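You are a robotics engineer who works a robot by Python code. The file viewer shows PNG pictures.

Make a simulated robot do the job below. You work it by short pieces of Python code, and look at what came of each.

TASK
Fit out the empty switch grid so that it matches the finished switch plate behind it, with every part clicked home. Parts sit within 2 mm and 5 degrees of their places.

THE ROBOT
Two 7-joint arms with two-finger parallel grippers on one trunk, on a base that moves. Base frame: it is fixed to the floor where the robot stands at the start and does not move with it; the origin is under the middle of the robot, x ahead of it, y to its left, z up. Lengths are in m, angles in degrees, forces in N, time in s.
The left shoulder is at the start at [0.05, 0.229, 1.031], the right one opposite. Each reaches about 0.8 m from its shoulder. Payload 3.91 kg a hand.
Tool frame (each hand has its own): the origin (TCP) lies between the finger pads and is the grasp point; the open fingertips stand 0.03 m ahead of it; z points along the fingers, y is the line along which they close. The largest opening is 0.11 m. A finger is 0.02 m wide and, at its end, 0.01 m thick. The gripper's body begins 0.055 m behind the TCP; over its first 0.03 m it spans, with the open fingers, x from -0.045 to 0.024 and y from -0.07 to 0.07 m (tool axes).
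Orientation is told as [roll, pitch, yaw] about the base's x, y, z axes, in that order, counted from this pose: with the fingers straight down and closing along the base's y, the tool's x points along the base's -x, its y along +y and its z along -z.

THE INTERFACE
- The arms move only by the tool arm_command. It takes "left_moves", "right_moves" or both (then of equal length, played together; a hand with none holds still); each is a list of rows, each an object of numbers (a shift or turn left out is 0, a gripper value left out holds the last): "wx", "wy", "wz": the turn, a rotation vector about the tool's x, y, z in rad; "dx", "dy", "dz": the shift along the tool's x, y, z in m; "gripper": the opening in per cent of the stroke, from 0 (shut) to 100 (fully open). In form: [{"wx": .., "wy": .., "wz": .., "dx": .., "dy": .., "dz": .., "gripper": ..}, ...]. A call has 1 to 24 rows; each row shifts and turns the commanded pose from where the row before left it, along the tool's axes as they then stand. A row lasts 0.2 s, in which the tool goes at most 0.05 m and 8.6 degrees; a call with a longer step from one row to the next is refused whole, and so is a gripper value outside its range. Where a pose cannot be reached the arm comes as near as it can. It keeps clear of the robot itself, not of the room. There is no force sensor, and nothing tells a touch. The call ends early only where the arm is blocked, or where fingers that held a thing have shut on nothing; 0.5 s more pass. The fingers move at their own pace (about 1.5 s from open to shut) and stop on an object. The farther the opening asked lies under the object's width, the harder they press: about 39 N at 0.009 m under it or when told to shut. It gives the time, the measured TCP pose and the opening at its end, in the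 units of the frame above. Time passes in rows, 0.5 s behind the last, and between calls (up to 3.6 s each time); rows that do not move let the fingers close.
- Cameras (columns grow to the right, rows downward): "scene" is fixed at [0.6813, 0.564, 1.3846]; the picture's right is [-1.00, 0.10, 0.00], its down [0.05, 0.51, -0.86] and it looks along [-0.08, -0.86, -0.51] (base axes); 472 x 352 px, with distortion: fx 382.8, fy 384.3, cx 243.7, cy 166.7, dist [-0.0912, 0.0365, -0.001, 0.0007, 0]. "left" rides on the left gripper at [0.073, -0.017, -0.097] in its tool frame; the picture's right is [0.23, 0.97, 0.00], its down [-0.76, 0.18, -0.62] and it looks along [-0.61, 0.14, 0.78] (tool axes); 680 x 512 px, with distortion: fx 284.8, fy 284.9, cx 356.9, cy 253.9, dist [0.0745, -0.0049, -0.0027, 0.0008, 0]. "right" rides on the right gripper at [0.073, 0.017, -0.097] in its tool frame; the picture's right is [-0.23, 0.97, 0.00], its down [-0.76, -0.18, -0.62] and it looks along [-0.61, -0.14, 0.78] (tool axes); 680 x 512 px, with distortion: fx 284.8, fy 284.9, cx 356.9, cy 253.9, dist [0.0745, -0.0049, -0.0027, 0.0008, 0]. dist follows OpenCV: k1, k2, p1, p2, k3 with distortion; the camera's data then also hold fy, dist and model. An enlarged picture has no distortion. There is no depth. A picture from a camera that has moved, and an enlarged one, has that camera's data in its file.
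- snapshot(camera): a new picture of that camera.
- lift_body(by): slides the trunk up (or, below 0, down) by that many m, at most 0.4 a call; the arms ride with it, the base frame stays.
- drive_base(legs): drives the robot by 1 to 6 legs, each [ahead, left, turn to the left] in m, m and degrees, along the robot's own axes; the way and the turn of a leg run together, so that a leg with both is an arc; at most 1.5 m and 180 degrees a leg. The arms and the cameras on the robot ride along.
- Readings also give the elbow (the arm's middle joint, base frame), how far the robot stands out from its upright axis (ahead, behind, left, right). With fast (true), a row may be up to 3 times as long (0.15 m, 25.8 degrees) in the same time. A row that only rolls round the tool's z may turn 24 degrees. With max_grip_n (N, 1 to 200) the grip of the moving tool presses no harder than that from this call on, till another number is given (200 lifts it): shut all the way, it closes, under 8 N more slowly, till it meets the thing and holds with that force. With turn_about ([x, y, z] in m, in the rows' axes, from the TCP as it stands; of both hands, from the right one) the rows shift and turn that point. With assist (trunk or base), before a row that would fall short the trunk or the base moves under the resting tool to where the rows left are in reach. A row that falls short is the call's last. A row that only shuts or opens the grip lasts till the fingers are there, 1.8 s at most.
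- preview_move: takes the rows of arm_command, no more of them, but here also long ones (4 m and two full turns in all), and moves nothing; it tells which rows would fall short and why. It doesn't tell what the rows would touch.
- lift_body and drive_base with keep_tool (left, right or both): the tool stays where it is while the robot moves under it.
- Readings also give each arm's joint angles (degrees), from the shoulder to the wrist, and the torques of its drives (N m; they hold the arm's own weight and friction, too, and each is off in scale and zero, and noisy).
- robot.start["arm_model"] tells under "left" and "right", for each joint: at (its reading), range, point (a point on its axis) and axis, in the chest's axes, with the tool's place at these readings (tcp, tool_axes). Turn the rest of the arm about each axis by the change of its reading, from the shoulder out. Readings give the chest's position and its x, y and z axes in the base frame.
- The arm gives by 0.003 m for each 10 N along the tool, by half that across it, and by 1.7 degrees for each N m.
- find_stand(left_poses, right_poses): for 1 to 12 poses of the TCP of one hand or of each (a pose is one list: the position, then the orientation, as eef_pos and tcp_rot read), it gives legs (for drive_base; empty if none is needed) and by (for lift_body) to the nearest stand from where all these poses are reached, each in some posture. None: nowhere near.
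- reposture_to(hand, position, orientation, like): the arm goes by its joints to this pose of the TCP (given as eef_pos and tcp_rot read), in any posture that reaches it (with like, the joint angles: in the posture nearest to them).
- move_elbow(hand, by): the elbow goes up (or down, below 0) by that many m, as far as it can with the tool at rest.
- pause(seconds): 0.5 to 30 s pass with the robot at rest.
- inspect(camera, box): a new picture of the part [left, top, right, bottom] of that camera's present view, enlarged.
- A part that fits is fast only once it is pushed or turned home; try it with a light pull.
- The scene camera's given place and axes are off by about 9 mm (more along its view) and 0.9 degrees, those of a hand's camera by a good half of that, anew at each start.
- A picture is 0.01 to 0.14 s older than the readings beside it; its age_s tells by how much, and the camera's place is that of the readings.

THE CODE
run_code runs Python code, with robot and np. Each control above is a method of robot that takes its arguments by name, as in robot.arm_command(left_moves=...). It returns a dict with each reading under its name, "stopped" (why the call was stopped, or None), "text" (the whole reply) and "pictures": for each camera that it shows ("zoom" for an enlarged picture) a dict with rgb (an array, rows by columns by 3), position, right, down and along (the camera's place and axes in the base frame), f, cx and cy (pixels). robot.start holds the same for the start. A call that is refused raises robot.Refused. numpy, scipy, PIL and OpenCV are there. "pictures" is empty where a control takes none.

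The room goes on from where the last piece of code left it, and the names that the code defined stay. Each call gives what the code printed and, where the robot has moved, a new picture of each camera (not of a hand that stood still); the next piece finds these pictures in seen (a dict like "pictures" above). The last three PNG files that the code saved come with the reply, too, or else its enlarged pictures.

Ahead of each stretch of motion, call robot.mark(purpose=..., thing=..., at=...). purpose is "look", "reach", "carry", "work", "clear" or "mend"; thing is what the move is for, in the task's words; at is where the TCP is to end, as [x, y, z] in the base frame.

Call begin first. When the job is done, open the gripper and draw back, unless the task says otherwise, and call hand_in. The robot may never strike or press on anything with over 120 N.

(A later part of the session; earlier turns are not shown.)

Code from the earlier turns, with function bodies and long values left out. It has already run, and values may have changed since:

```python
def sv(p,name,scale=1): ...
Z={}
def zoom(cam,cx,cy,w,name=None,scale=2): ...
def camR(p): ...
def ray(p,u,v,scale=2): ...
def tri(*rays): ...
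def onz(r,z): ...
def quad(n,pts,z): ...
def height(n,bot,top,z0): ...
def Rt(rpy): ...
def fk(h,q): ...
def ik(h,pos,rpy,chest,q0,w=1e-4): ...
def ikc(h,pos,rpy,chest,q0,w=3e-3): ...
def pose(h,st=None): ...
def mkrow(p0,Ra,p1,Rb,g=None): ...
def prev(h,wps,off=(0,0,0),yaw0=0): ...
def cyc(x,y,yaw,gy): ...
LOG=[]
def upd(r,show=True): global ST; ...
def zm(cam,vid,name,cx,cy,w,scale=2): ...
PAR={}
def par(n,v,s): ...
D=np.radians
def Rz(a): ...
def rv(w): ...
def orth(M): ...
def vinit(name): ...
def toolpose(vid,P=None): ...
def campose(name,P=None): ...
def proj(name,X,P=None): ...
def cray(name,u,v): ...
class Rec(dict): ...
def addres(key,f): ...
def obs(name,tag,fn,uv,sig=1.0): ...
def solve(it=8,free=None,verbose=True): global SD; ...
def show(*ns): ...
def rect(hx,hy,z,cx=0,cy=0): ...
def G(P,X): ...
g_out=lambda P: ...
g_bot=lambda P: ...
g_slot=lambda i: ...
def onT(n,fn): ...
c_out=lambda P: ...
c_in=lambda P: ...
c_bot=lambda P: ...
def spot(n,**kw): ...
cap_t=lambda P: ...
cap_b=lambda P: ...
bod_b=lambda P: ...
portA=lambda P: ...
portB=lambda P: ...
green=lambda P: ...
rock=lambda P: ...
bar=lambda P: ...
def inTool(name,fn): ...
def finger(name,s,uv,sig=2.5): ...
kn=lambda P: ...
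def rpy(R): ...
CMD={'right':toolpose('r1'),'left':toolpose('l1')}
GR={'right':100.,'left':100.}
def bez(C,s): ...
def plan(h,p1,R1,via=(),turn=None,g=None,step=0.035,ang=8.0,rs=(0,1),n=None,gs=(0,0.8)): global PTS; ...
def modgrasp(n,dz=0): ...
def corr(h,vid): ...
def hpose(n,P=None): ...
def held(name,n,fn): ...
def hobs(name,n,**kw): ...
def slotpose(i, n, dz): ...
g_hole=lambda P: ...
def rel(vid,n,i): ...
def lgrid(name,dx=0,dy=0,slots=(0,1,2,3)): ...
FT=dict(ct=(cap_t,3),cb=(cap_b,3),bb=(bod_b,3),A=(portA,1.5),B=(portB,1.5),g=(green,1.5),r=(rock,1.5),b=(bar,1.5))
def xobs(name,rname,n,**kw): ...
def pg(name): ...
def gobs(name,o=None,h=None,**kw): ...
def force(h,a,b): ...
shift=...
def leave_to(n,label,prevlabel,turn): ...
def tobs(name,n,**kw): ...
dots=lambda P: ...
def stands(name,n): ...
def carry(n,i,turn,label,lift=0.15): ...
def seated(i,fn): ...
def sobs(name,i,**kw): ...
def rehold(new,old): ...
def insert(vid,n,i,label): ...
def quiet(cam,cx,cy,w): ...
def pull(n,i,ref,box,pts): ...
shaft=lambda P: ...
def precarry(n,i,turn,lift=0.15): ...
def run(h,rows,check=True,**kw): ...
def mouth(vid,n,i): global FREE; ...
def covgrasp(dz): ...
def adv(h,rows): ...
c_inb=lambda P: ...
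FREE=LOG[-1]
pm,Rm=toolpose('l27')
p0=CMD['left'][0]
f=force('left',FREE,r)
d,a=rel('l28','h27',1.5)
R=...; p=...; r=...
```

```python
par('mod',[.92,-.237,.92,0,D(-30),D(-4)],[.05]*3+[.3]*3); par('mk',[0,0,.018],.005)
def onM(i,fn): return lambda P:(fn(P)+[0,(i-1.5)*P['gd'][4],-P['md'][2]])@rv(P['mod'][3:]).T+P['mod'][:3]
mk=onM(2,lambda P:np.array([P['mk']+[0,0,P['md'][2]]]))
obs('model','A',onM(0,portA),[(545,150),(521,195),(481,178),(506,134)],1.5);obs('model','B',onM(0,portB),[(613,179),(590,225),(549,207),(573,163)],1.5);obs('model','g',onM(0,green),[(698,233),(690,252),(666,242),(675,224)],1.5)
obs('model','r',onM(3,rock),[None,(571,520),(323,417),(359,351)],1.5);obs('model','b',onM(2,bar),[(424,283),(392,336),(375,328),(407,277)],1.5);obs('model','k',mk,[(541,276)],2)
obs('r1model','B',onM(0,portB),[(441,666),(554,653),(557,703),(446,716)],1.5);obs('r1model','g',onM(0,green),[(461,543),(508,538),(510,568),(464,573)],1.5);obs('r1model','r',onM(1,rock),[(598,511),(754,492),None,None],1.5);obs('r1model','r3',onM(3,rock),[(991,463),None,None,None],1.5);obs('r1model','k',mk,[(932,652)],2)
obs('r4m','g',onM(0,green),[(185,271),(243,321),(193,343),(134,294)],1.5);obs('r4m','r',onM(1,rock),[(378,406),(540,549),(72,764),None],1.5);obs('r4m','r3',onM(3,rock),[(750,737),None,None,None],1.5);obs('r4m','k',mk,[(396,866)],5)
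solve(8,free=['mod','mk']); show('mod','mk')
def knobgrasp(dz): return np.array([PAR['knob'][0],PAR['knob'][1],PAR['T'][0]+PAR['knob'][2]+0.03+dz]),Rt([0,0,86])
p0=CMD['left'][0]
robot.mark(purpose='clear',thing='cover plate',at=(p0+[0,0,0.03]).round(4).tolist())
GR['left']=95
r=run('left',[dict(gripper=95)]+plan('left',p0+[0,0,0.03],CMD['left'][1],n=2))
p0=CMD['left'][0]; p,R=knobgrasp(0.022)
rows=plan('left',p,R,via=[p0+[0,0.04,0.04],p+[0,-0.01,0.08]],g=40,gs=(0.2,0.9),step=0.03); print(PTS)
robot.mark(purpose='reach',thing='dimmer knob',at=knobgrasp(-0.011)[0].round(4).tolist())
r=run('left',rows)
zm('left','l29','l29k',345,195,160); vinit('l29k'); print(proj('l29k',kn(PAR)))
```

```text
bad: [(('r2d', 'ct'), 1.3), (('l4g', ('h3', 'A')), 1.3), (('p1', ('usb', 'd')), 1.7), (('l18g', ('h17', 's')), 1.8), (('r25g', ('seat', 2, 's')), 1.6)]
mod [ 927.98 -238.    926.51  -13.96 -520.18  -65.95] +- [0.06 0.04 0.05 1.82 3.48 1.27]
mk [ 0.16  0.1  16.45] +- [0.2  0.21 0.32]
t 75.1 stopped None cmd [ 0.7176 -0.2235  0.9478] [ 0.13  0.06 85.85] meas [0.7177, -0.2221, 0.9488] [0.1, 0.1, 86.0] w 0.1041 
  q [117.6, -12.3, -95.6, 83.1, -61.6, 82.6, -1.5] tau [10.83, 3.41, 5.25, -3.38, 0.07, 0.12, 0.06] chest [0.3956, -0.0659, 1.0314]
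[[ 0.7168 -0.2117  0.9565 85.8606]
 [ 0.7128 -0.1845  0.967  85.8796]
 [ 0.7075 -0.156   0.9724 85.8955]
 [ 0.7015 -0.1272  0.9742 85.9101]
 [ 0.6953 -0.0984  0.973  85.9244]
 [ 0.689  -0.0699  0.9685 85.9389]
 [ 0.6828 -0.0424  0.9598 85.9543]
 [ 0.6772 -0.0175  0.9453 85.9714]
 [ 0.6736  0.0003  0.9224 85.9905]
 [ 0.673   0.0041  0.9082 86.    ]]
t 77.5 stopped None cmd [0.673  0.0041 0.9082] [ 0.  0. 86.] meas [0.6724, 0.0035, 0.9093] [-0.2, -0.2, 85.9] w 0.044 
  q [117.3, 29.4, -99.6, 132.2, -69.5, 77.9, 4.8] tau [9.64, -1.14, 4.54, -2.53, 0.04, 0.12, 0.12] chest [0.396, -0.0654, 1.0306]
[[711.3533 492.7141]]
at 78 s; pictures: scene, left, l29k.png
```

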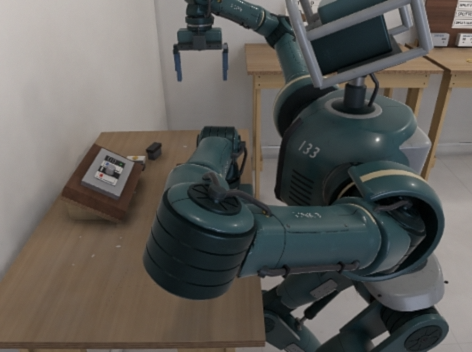

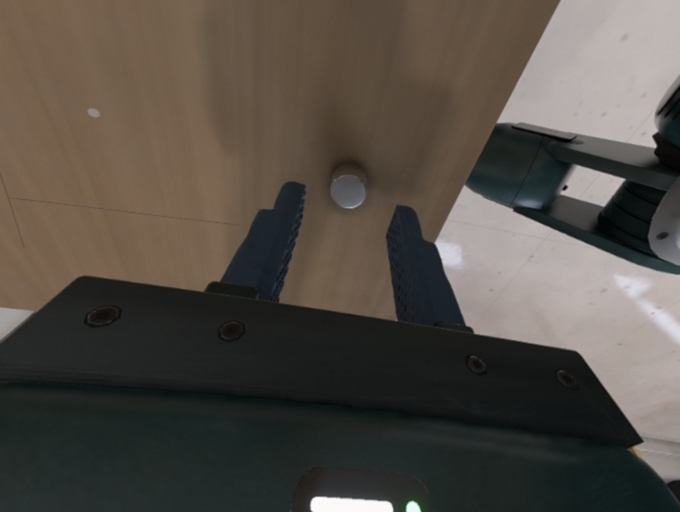

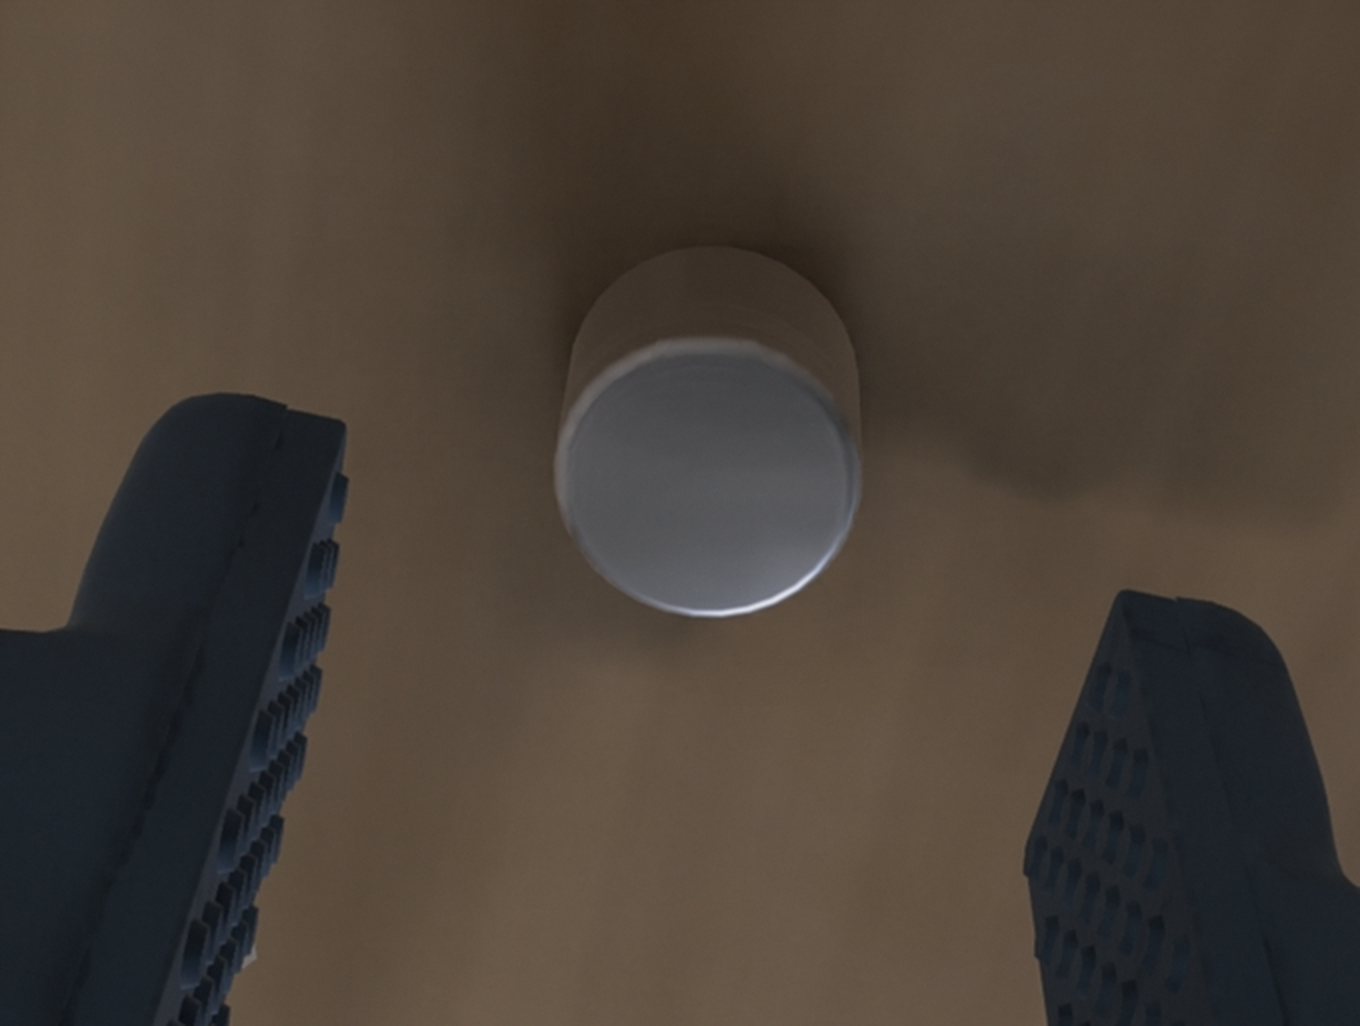

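```python
p,R=knobgrasp(-0.0118)
r=run('left',plan('left',p,R,step=0.015)+[dict(gripper=8)])
zm('left','l30','l30k',345,205,130); vinit('l30k'); print(proj('l30k',kn(PAR)))
```

```text
t 79.4 stopped None cmd [0.673  0.0041 0.8744] [ 0.  0. 86.] meas [0.6713, 0.0041, 0.8756] [-0.2, -0.1, 85.8] w 0.0196 
  q [114.6, 28.3, -104.3, 133.6, -75.6, 74.2, 6.7] tau [9.6, -1.15, 4.57, -1.97, 0.02, 0.07, 0.09] chest [0.3959, -0.0654, 1.0303]
[[703.6916 696.2272]]
at 79 s; pictures: scene, left, l30k.png
```

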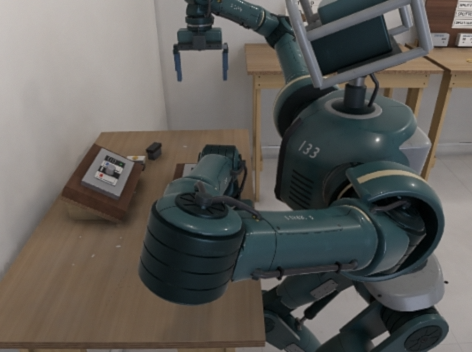

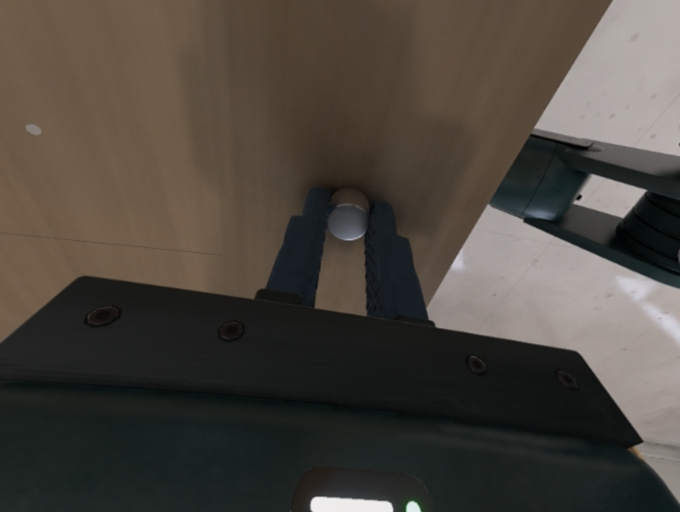

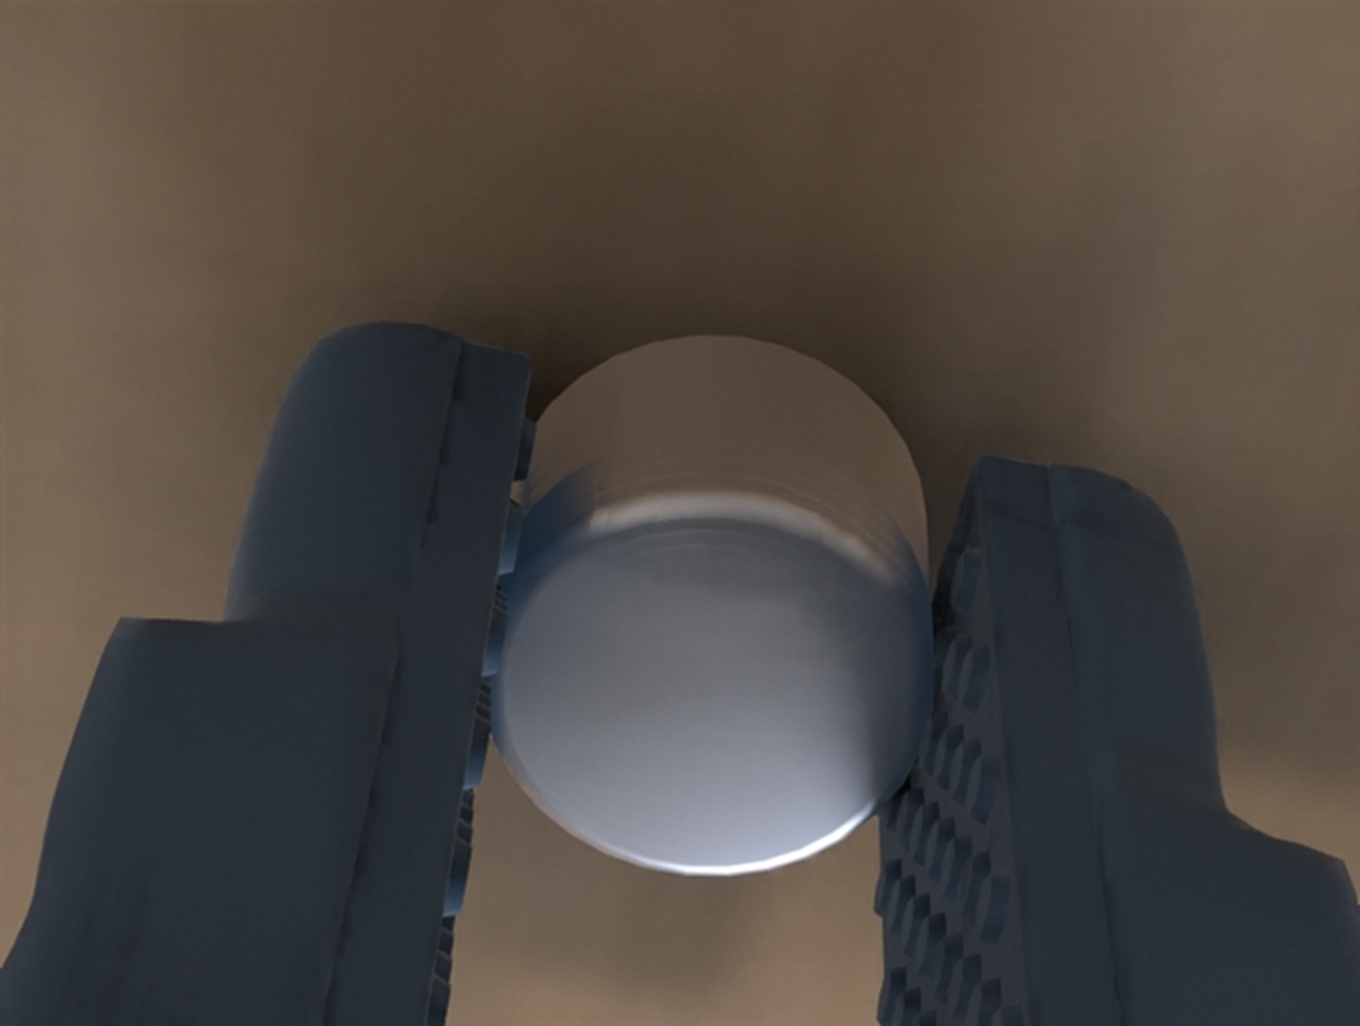

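```python
par('kr',[.0103],.001); par('h30',[0,0,0.0345,0,0,0],[.002,.0003,.002,D(.3),D(.5),D(.01)])
def circ(name,tag,frame,h,dr,pts,sig=0.00015):
    vinit(name); z=Z[name]; q=(np.array(pts,float)+.5)/2-.5; dc=np.c_[(q-[z['cx'],z['cy']])/z['f'],np.ones(len(q))]
    def f(P):
        o,R=campose(name,P); c,Rk=frame(P); o=Rk.T@(o-c); d=dc@R.T@Rk
        X=o+d*((h-o[2])/d[:,2])[:,None]; return (np.hypot(X[:,0],X[:,1])-P['kr'][0]-dr)/sig
    addres((name,tag),f)
def hframe(vid,n):
    def f(P):
        p,R=toolpose(vid,P); t,Rm=hpose(n,P); return p+R@t,R@Rm
    return f
tframe=lambda P:(np.array([P['knob'][0],P['knob'][1],P['T'][0]]),np.eye(3))
circ('l29k','b',tframe,0,0,[(575,340),(598,297),(637,265),(710,246),(780,262),(822,295),(852,343)])
circ('l29k','t',tframe,.0153,-.0001,[(555,470),(590,564),(650,605),(710,617),(780,602),(835,557),(862,480)],.0003)
circ('l30k','b',hframe('l30','h30'),0,0,[(541,416),(581,376),(636,348),(712,335),(790,349),(850,383),(903,441),(923,487)])
circ('l30k','t',hframe('l30','h30'),.0153,-.0001,[(520,787),(580,841),(650,869),(712,876),(790,864),(860,827)],.0003)
addres(('l30k','stands'),lambda P:np.array([hframe('l30','h30')(P)[0][2]-P['T'][0]])/0.0002)
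solve(3); show('kr','h30','knob')
CAP=PAR['md'][2]+PAR['seat2'][2]; print(CAP,PAR['fs'])
p,R=slotpose(2,'h30',CAP+PAR['fs'][0]+0.004); p0=CMD['left'][0]
rows=plan('left',p,R,via=[p0+[0,0,0.11],p+[0,0,0.05]],step=0.025); print(PTS-[0,0,0.0345,0])
robot.mark(purpose='carry',thing='dimmer knob to its shaft',at=slotpose(2,'h30',CAP+0.0005)[0].round(4).tolist())
r=run('left',rows); FREE=LOG[-1]
zm('left','l31','l31k',345,205,130); zm('left','l31','l31c',355,150,340); vinit('l31c'); zm('right','r31','r31g',385,268,114); vinit('r31g')
```

```text
bad: [(('r2d', 'ct'), 1.3), (('l4g', ('h3', 'A')), 1.3), (('p1', ('usb', 'd')), 1.6), (('l18g', ('h17', 's')), 1.8), (('r25g', ('seat', 2, 's')), 1.6)]
kr [10.5] +- [0.06]
h30 [ 0.03 -0.04 34.47 -0.5   0.85  0.  ] +- [0.31 0.1  0.52 5.15 8.61 0.17]
knob [673.09   4.07  15.71] +- [0.23 0.28 0.32]
0.011930293841098498 [0.009]
[[ 0.6732  0.0033  0.8515 86.002 ]
 [ 0.6747 -0.0036  0.8737 86.0064]
 [ 0.6775 -0.0167  0.8927 86.0108]
 [ 0.6811 -0.0341  0.9079 86.0151]
 [ 0.6853 -0.0539  0.9195 86.0192]
 [ 0.6898 -0.0751  0.9281 86.0231]
 [ 0.6944 -0.0972  0.9342 86.027 ]
 [ 0.6992 -0.1197  0.938  86.031 ]
 [ 0.704  -0.1425  0.9395 86.0351]
 [ 0.7088 -0.1654  0.9385 86.0395]
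 [ 0.7135 -0.1877  0.9337 86.0447]
 [ 0.7176 -0.207   0.9218 86.0517]
 [ 0.7184 -0.2109  0.9111 86.0562]]
t 82.5 stopped None cmd [ 0.7184 -0.2109  0.9456] [-0.03 -0.05 86.06] meas [0.7168, -0.2117, 0.9462] [-0.2, -0.1, 85.8] w 0.0196 
  q [117.8, -10.1, -95.9, 86.2, -61.9, 82.1, -1.0] tau [10.72, 3.86, 5.4, -2.86, 0.0, 0.02, 0.1] chest [0.396, -0.0654, 1.0307]
at 82 s; pictures: scene, left, l31k.png, l31c.png, r31g.png
```

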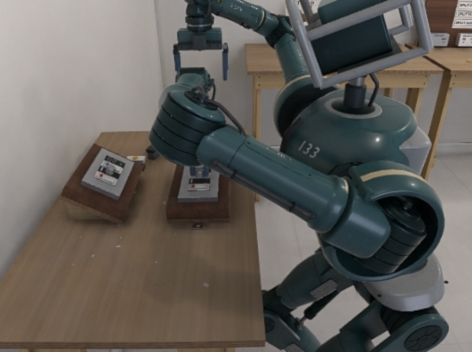

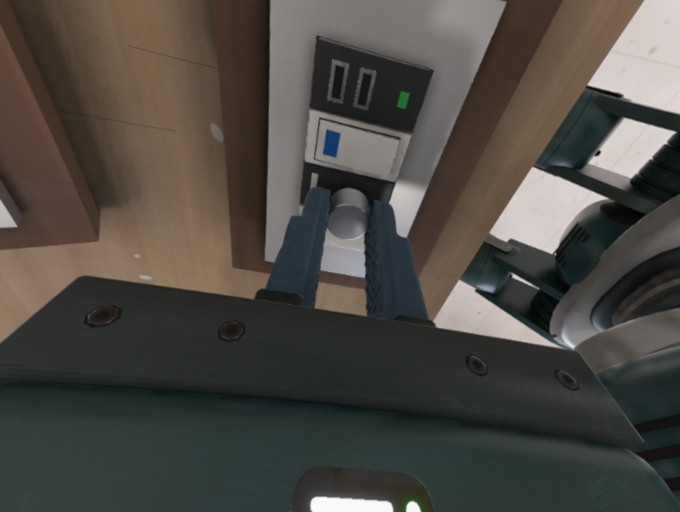

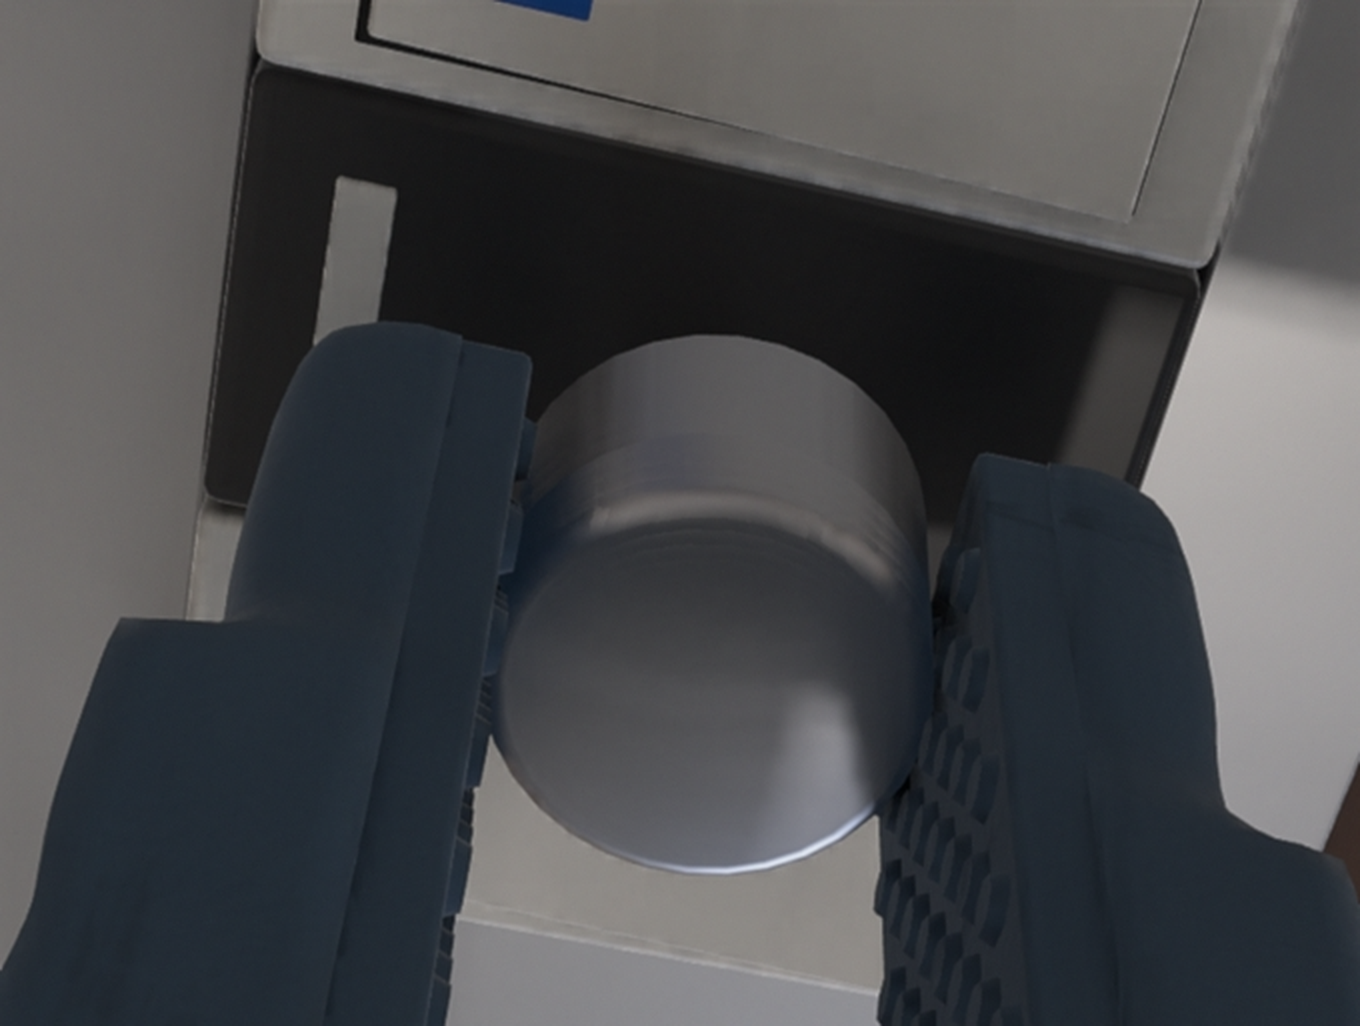

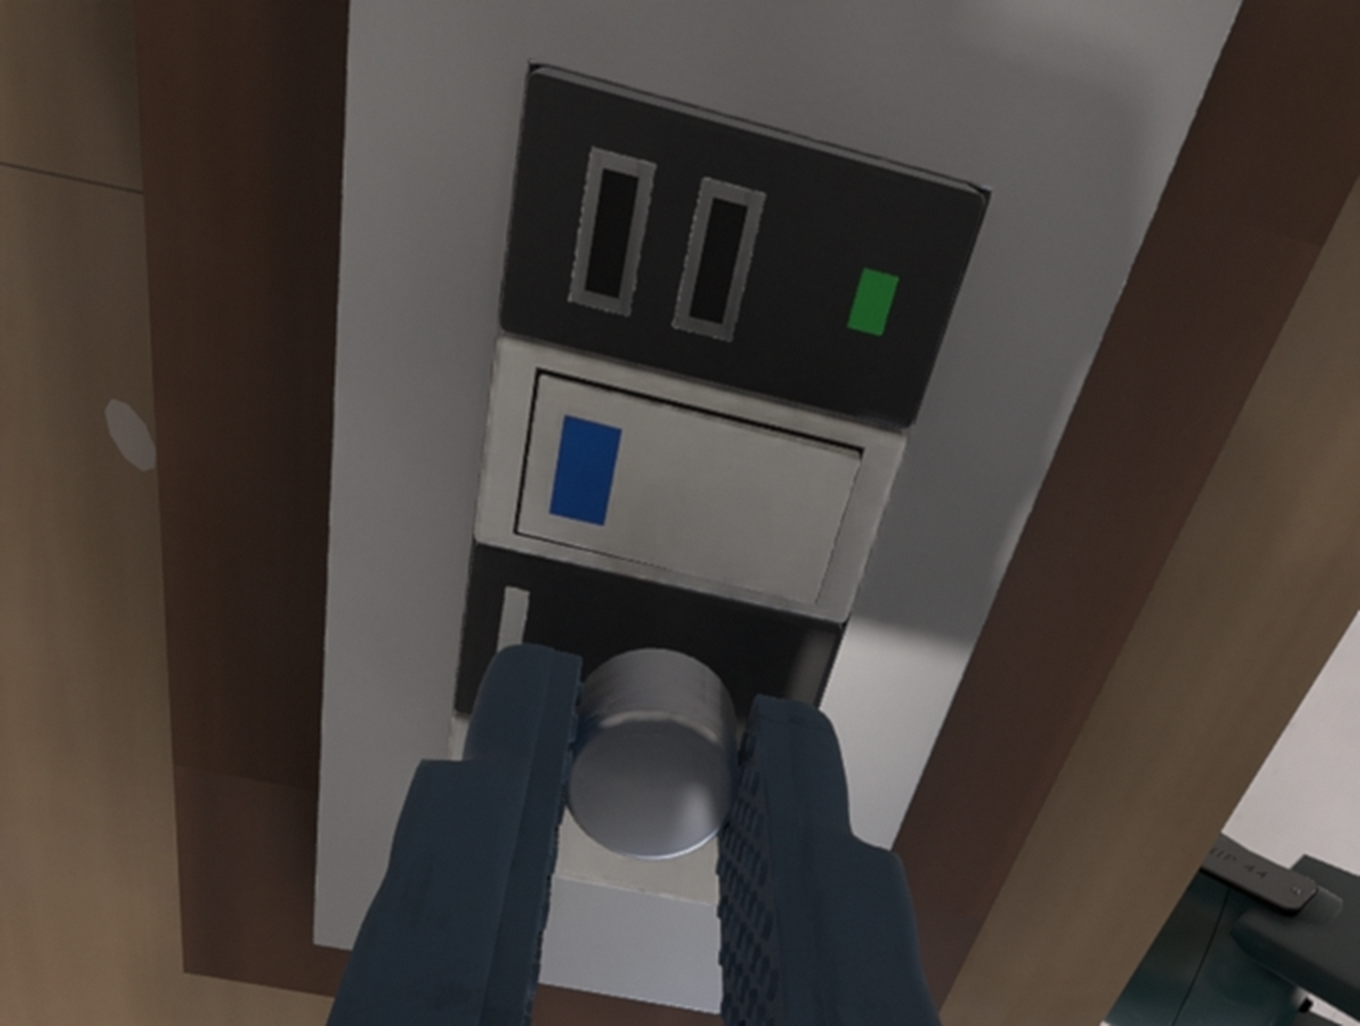

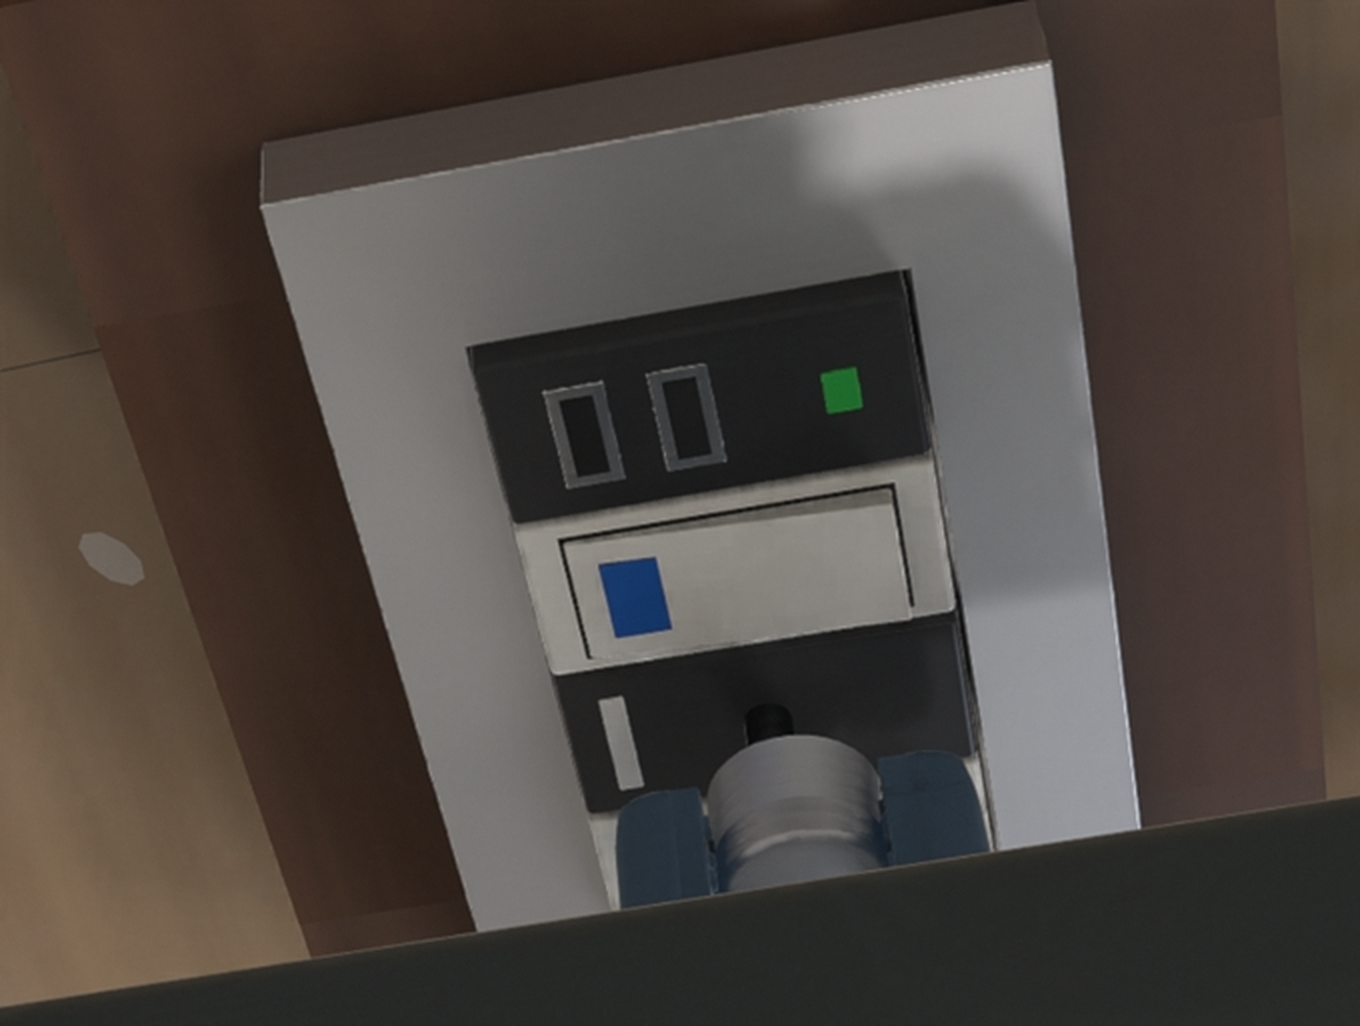

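```python
par('seatc',[0,0,-.0037,0,0,0],[.0003,.0003,.0003,D(.1),D(.1),D(.1)])
onC=lambda fn:(lambda P:G(P,fn(P)@rv(P['seatc'][3:]).T+P['seatc'][:3]))
sobs('l31c',0,A=[(657,163),(630,316),(567,301),(591,147)],B=[(766,193),(732,341),(670,327),(703,177)],g=[(899,277),(881,336),(847,328),(864,268)]); sobs('l31c',1,r=[(865,447),None,(513,533),(536,367)]); sobs('l31c',2,b=[(530,591),None,None,(505,586)])
obs('l31c','ci',onC(c_in),[(993,188),None,None,(529,62)],1.5);obs('l31c','co',onC(c_out),[None,None,(313,944),None],1.5)
sobs('l31k',2,b=[(398,188),None,None,(337,176)]); sobs('l31k',1,r=[None,None,(355,41),None])
sobs('r31g',0,A=[(603,381),(625,479),(567,489),(543,391)],B=[(706,363),(726,461),(667,470),(646,373)],g=[(857,367),(863,408),(828,414),(820,373)]); sobs('r31g',1,r=[(895,483),(915,606),(587,659),(557,540)]); sobs('r31g',2,b=[(622,696),(644,787),(619,790),(598,699)])
obs('r31g','co',onC(c_out),[(1052,62),None,None,(260,206)],1.5);obs('r31g','ci',onC(c_in),[(911,269),None,None,(466,347)],1.5)
circ('r31g','kb',hframe('l31','h30'),0,0,[(708,791),(722,766),(752,745),(798,735),(838,741),(866,758)],.0002)
solve(3); show('h30','seat2','seatc','fs'); rel('l31','h30',2); print(CMD['left'][0])
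```

```text
bad: [(('r2d', 'ct'), 1.3), (('l4g', ('h3', 'A')), 1.3), (('p1', ('usb', 'd')), 1.6), (('l18g', ('h17', 's')), 1.8), (('r25g', ('seat', 2, 's')), 1.7)]
h30 [ 0.05 -0.03 34.43 -0.39  0.95  0.  ] +- [0.23 0.09 0.36 5.11 8.55 0.17]
seat2 [  0.4    0.12 -23.45   5.84  -1.12  -1.77] +- [0.16 0.18 0.2  3.81 3.68 2.68]
seatc [-0.01 -0.11 -3.62  0.06  0.05  0.36] +- [0.09 0.12 0.19 1.52 1.62 1.2 ]
fs [8.94] +- [0.08]
underside in slot frame mm [-1.61 -0.05 25.65] rot [ 0.13 -0.18 -0.33] tool [ 0.7167 -0.2109  0.9463] [-0.2  -0.18 85.73]
[ 0.7184 -0.2109  0.9456]
at 82 s; pictures: none, as the robot has not moved
```

```python
def knobpose(dz):
    p,R=slotpose(2,'h30',CAP+dz); return p+[0.0003,0,0],R
pm,Rm=toolpose('l31'); CMD['left']=((CMD['left'][0]+pm)/2,orth(CMD['left'][1]+Rm))
p,R=knobpose(0.0102)
r=run('left',plan('left',p,R,n=2)); FREE=LOG[-1]
zm('left','l32','l32c',355,150,340); vinit('l32c')
```

```text
t 83.1 stopped None cmd [ 0.7188 -0.2109  0.9428] [-0.02 -0.05 86.06] meas [0.7185, -0.2113, 0.9425] [-0.2, -0.1, 85.8] w 0.0196 
  q [117.5, -10.2, -96.2, 86.3, -62.2, 81.8, -1.0] tau [10.48, 3.31, 5.25, -3.37, 0.01, 0.15, 0.06] chest [0.396, -0.0654, 1.0307]
at 83 s; pictures: scene, left, l32c.png
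```

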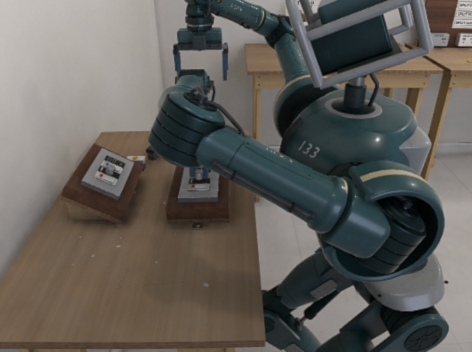

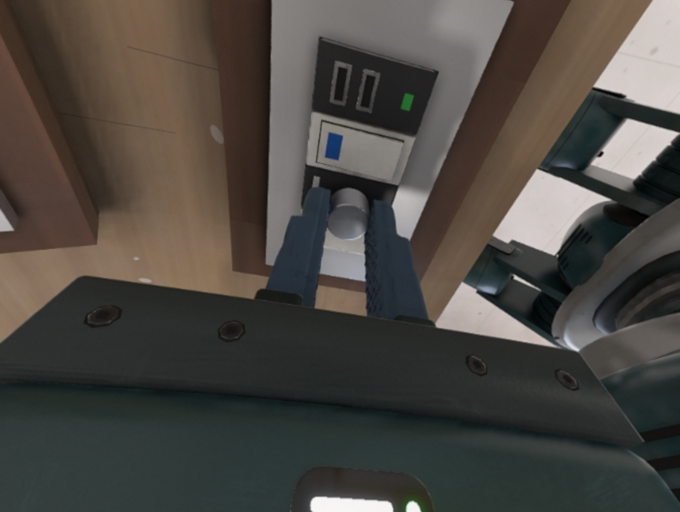

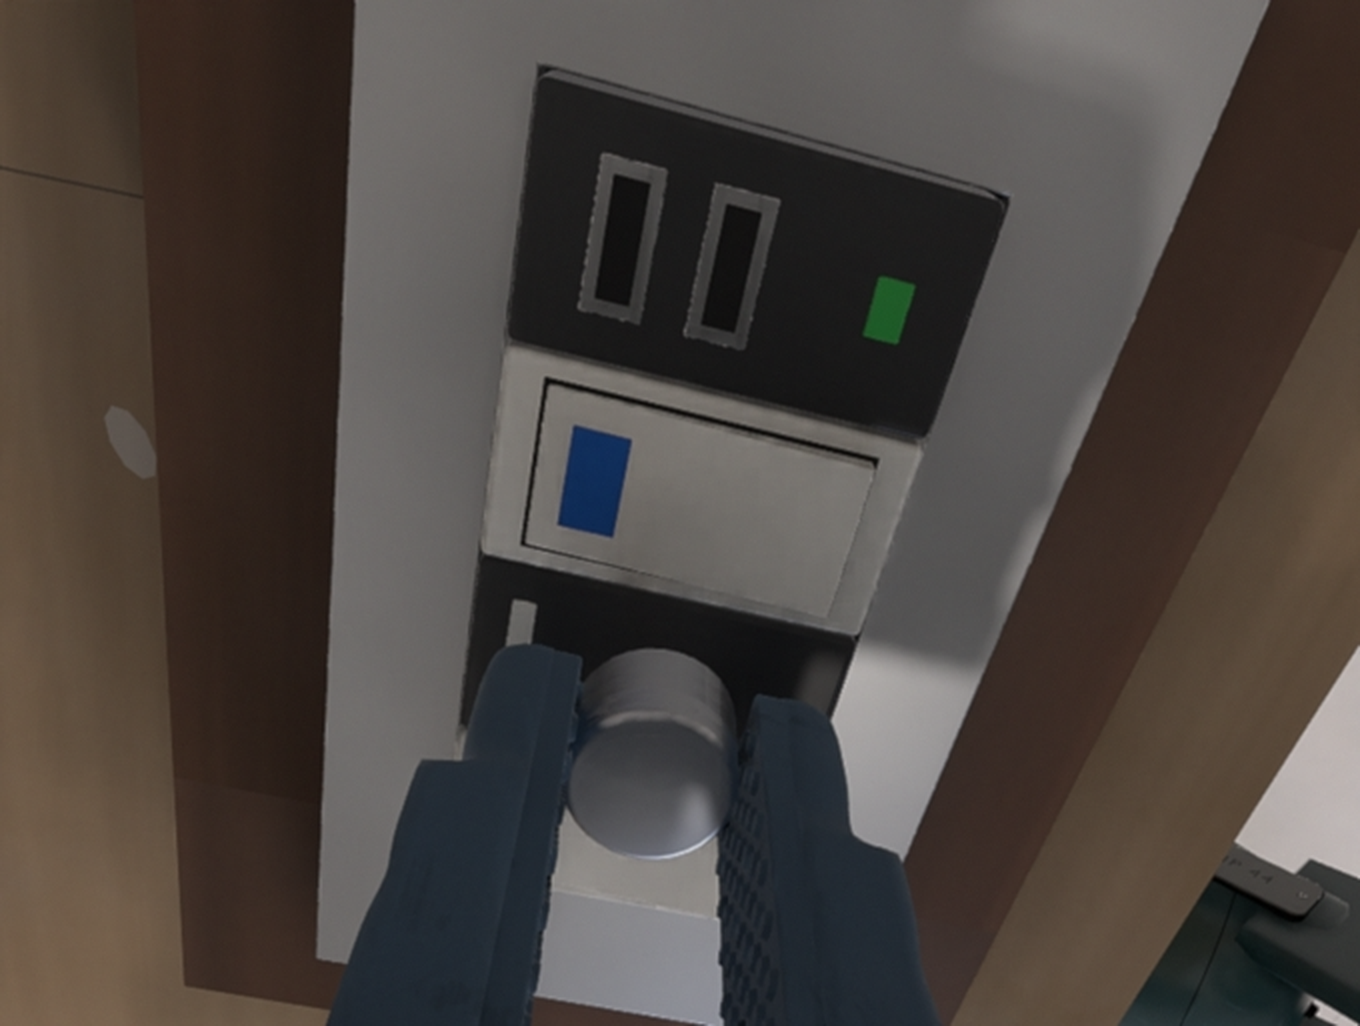

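```python
sobs('l32c',0,A=[(667,169),(640,324),(577,310),(601,153)],B=[(780,199),(745,350),(682,336),(715,183)],g=[(915,284),(897,345),(863,337),(880,275)]); sobs('l32c',1,r=[(880,458),None,(521,545),(545,377)]); sobs('l32c',2,b=[(537,603),None,None,(513,599)])
obs('l32c','ci',onC(c_in),[(1010,195),None,None,(537,64)],1.5);obs('l32c','co',onC(c_out),[None,None,(316,959),None],1.5)
solve(2,verbose=False); d,a=rel('l32','h30',2)
if np.hypot(d[0]-.0003,d[1])<0.0009:
    corr('left','l32'); p0=CMD['left'][0]
    robot.mark(purpose='work',thing='dimmer knob, click home',at=knobpose(0.0005)[0].round(4).tolist())
    p,R=knobpose(0.0058)
    r=run('left',plan('left',p,R,via=[[p[0],p[1],p0[2]]],n=2)); f=force('left',FREE,r); print(f)
    if r['left_eef_pos'][2]-p[2]<0.002 and f[2]<4.5:
        p,R=knobpose(-0.0055)
        r=run('left',plan('left',p,R,step=0.004)); print(force('left',FREE,r))
    zm('left','l33','l33c',355,150,340); vinit('l33c'); zm('right','r33','r33g',385,268,114); vinit('r33g')
```

```text
underside in slot frame mm [-0.31  0.1  22.11] rot [ 0.07 -0.15 -0.32] tool [ 0.7181 -0.2108  0.9427] [-0.17 -0.12 85.74]
t 84.0 stopped None cmd [ 0.7188 -0.2109  0.9384] [-0.02 -0.06 86.06] meas [0.7186, -0.2105, 0.9391] [0.3, 0.4, 86.3] w 0.0196 
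  q [116.8, -9.9, -96.6, 86.5, -62.4, 81.0, -0.6] tau [11.71, 2.35, 5.55, -3.4, 0.03, 0.19, 0.15] chest [0.396, -0.0653, 1.0307]
[ 1.    0.63 -1.38 -0.14  0.17 -0.06]
t 85.0 stopped None cmd [ 0.7188 -0.2109  0.9271] [-0.02 -0.06 86.06] meas [0.7179, -0.2112, 0.9345] [-0.1, 0.1, 86.3] w 0.0196 
  q [116.5, -10.2, -97.0, 86.7, -63.0, 80.6, -0.3] tau [6.06, 0.8, 1.42, -0.96, -0.14, -0.51, 0.12] chest [0.3955, -0.0654, 1.0307]
[-0.13  2.63 16.26  0.13  0.07 -0.03]
at 85 s; pictures: scene, left, l33c.png, r33g.png
```

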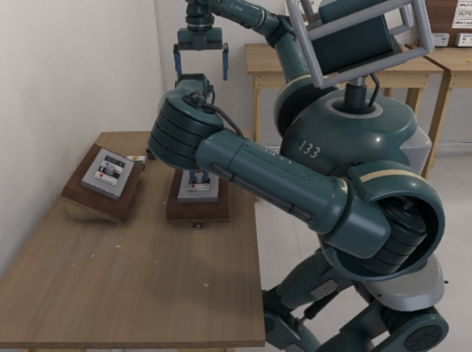

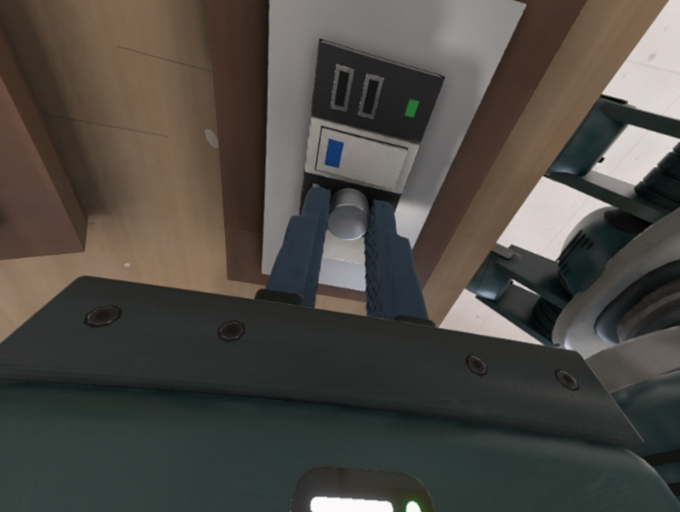

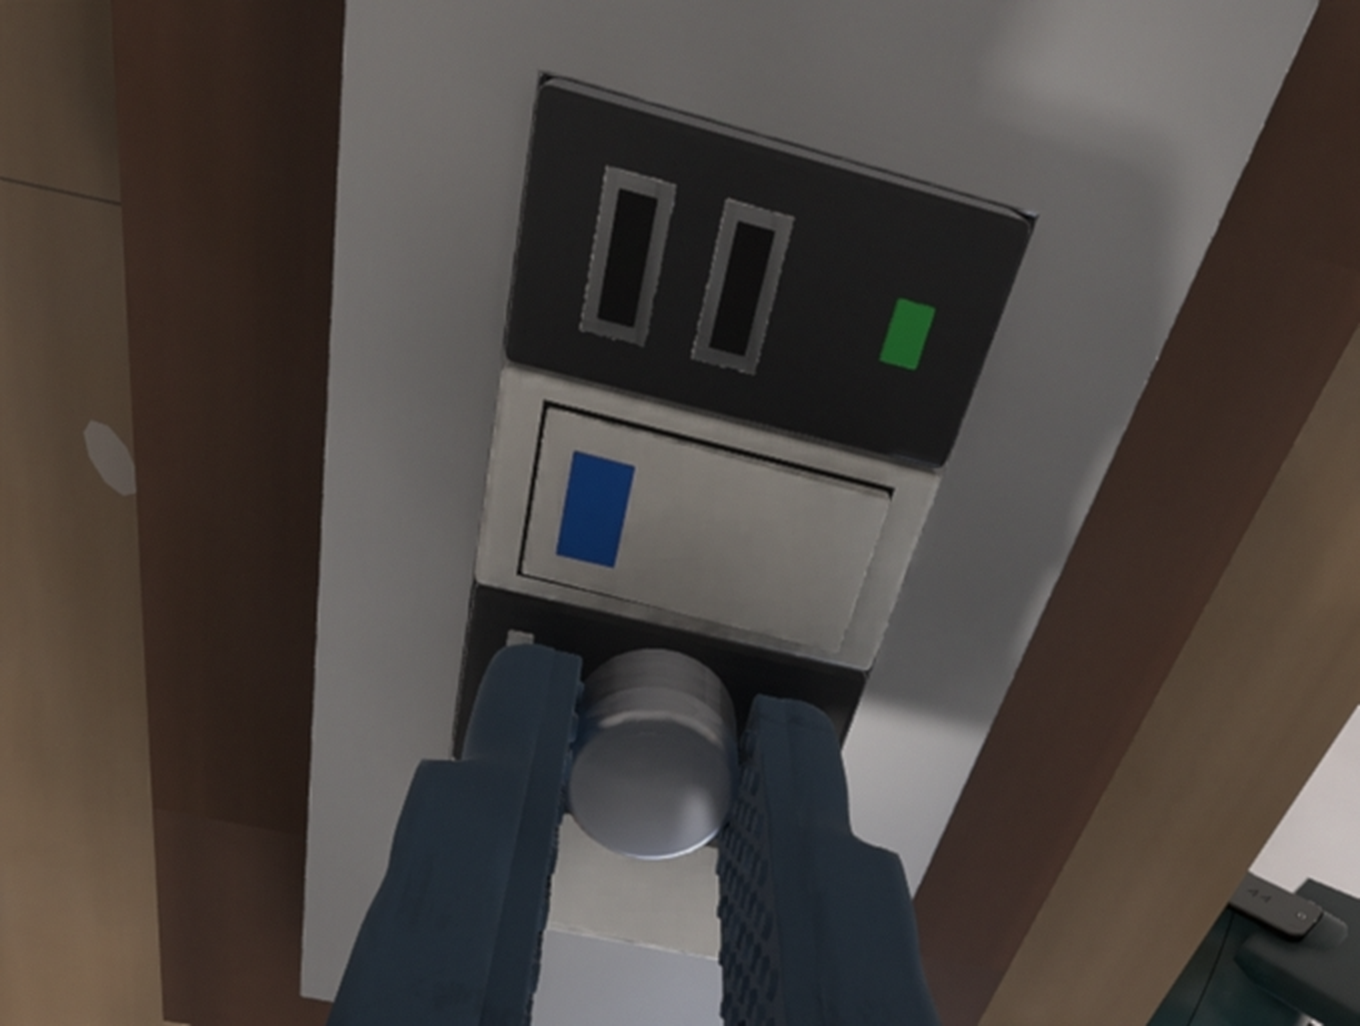

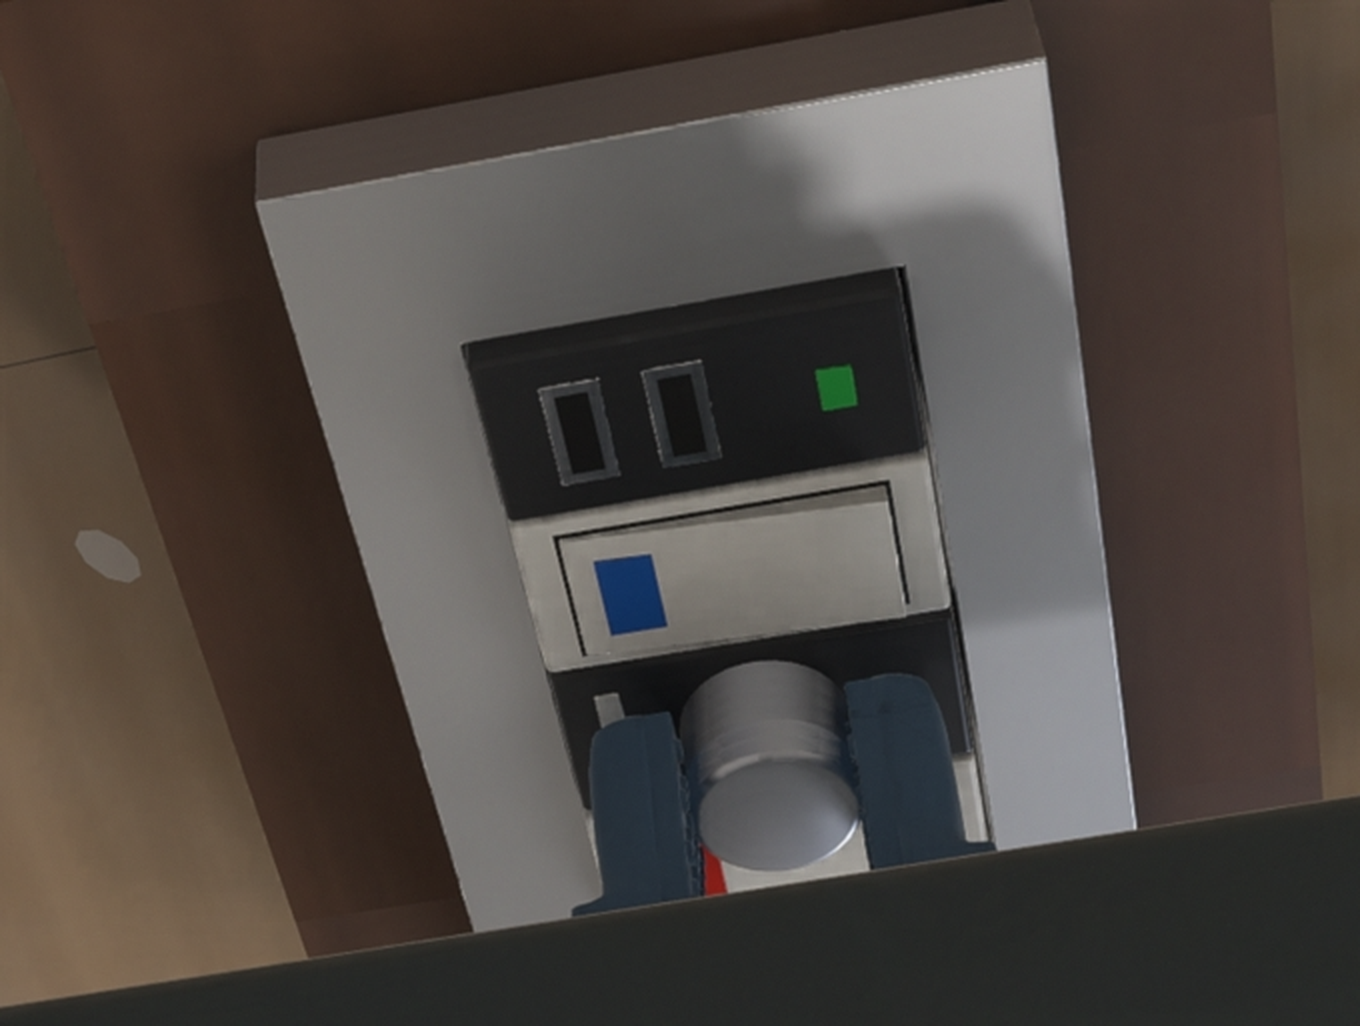

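```python
sobs('l33c',0,A=[(677,184),(645,347),(579,330),(607,166)],B=[(796,217),(755,374),(690,358),(727,198)],g=[(935,307),(915,370),(879,362),(898,297)]); sobs('l33c',1,r=[(895,488),None,(516,575),(544,400)]); sobs('l33c',2,b=[(534,635),None,None,(509,630)])
obs('l33c','ci',onC(c_in),[(1038,215),None,None,(539,71)],1.5);obs('l33c','co',onC(c_out),[None,None,(300,996),None],1.5)
sobs('r33g',0,A=[(598,378),(620,476),(562,486),(538,388)],B=[(701,360),(721,458),(662,467),(641,370)],g=[(852,364),(858,405),(823,411),(815,370)]); sobs('r33g',1,r=[(890,480),(910,603),(582,656),(552,537)])
obs('r33g','co',onC(c_out),[(1047,59),None,None,(255,203)],1.5);obs('r33g','ci',onC(c_in),[(906,266),None,None,(461,344)],1.5)
circ('r33g','kb',hframe('l33','h30'),0,0,[(682,712),(700,685),(730,667),(770,660),(808,666),(840,685)],.0002)
solve(2,verbose=False); d,a=rel('l33','h30',2); print('gap under knob',(d[2]-PAR['md'][2]-PAR['seat2'][2])*1000)
# model knob: underside height from its lower rim
par('mkb',[.001],.003)
mframe=lambda P:(onM(2,lambda P:np.array([[0,0,P['md'][2]+P['mkb'][0]]]))(P)[0],rv(P['mod'][3:]))
circ('model','kb',mframe,0,0,[(448,340),(465,366),(495,385),(530,392),(560,385),(576,368)],.0002)
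circ('r4m','kb',mframe,0,0,[(304,722),(340,692),(385,675),(440,669),(500,677),(545,700),(568,730)],.0002)
circ('r1model','kb',mframe,0,0,[(805,630),(818,585),(850,558),(890,549)],.0003)
solve(4,free=['mkb']); show('mkb')
```

```text
underside in slot frame mm [ 0.08  0.1  12.67] rot [-0.14 -0.1   0.29] tool [ 0.7186 -0.2109  0.9335] [-0.12  0.05 86.34]
gap under knob 0.7059848454908855
bad: [(('r2d', 'ct'), 1.3), (('l4g', ('h3', 'A')), 1.3), (('p1', ('usb', 'd')), 1.6), (('l18g', ('h17', 's')), 1.8), (('r25g', ('seat', 2, 's')), 1.7)]
mkb [0.84] +- [0.07]
at 85 s; pictures: none, as the robot has not moved
```

```python
p,R=knobpose(0.0007+0.0022)
r=run('left',plan('left',p,R,n=2)); f=force('left',FREE,r); print(f)
Z['tmp']=quiet('left',355,150,340); s=np.array([shift('l33c','tmp',q) for q in [(907,334),(595,510),(539,71)]]); print(s.tolist())
if np.abs(s).max()<3.5 and f[2]<-1.5:
    p0=CMD['left'][0]; pe=np.array([0.715,-0.13,1.03])
    robot.mark(purpose='clear',thing='dimmer knob',at=pe.tolist())
    GR['left']=40
    r=run('left',[dict(gripper=40)]+plan('left',pe,CMD['left'][1],via=[p0+[0,0,0.07]],g=100,gs=(0,1),step=0.025))
    zm('right','r34','r34g',385,268,114); vinit('r34g'); vinit_name=zm('left','l34','l34c',370,110,290); vinit('l34c')
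```

```text
t 85.6 stopped None cmd [ 0.7188 -0.2111  0.9357] [-0.02 -0.08 86.06] meas [0.718, -0.2113, 0.9345] [0.0, -0.1, 86.4] w 0.0196 
  q [116.5, -10.2, -96.9, 86.6, -62.8, 80.9, -0.4] tau [12.25, 4.53, 5.85, -3.81, -0.32, 0.1, 0.06] chest [0.3961, -0.0656, 1.0306]
[-1.18 -0.15 -3.55  0.06  0.1   0.01]
[[-0.0, -0.3], [-0.0, 0.3], [-0.7, 0.2]]
t 88.1 stopped None cmd [ 0.715 -0.13   1.03 ] [-0.02 -0.08 86.06] meas [0.7135, -0.1301, 1.0303] [0.1, -0.1, 86.4] w 0.1103 
  q [123.7, 5.4, -88.4, 95.6, -55.9, 91.4, -2.3] tau [10.8, 1.87, 4.9, -3.91, 0.11, 0.15, 0.09] chest [0.3963, -0.0656, 1.0309]
at 88 s; pictures: scene, left, r34g.png, l34c.png
```

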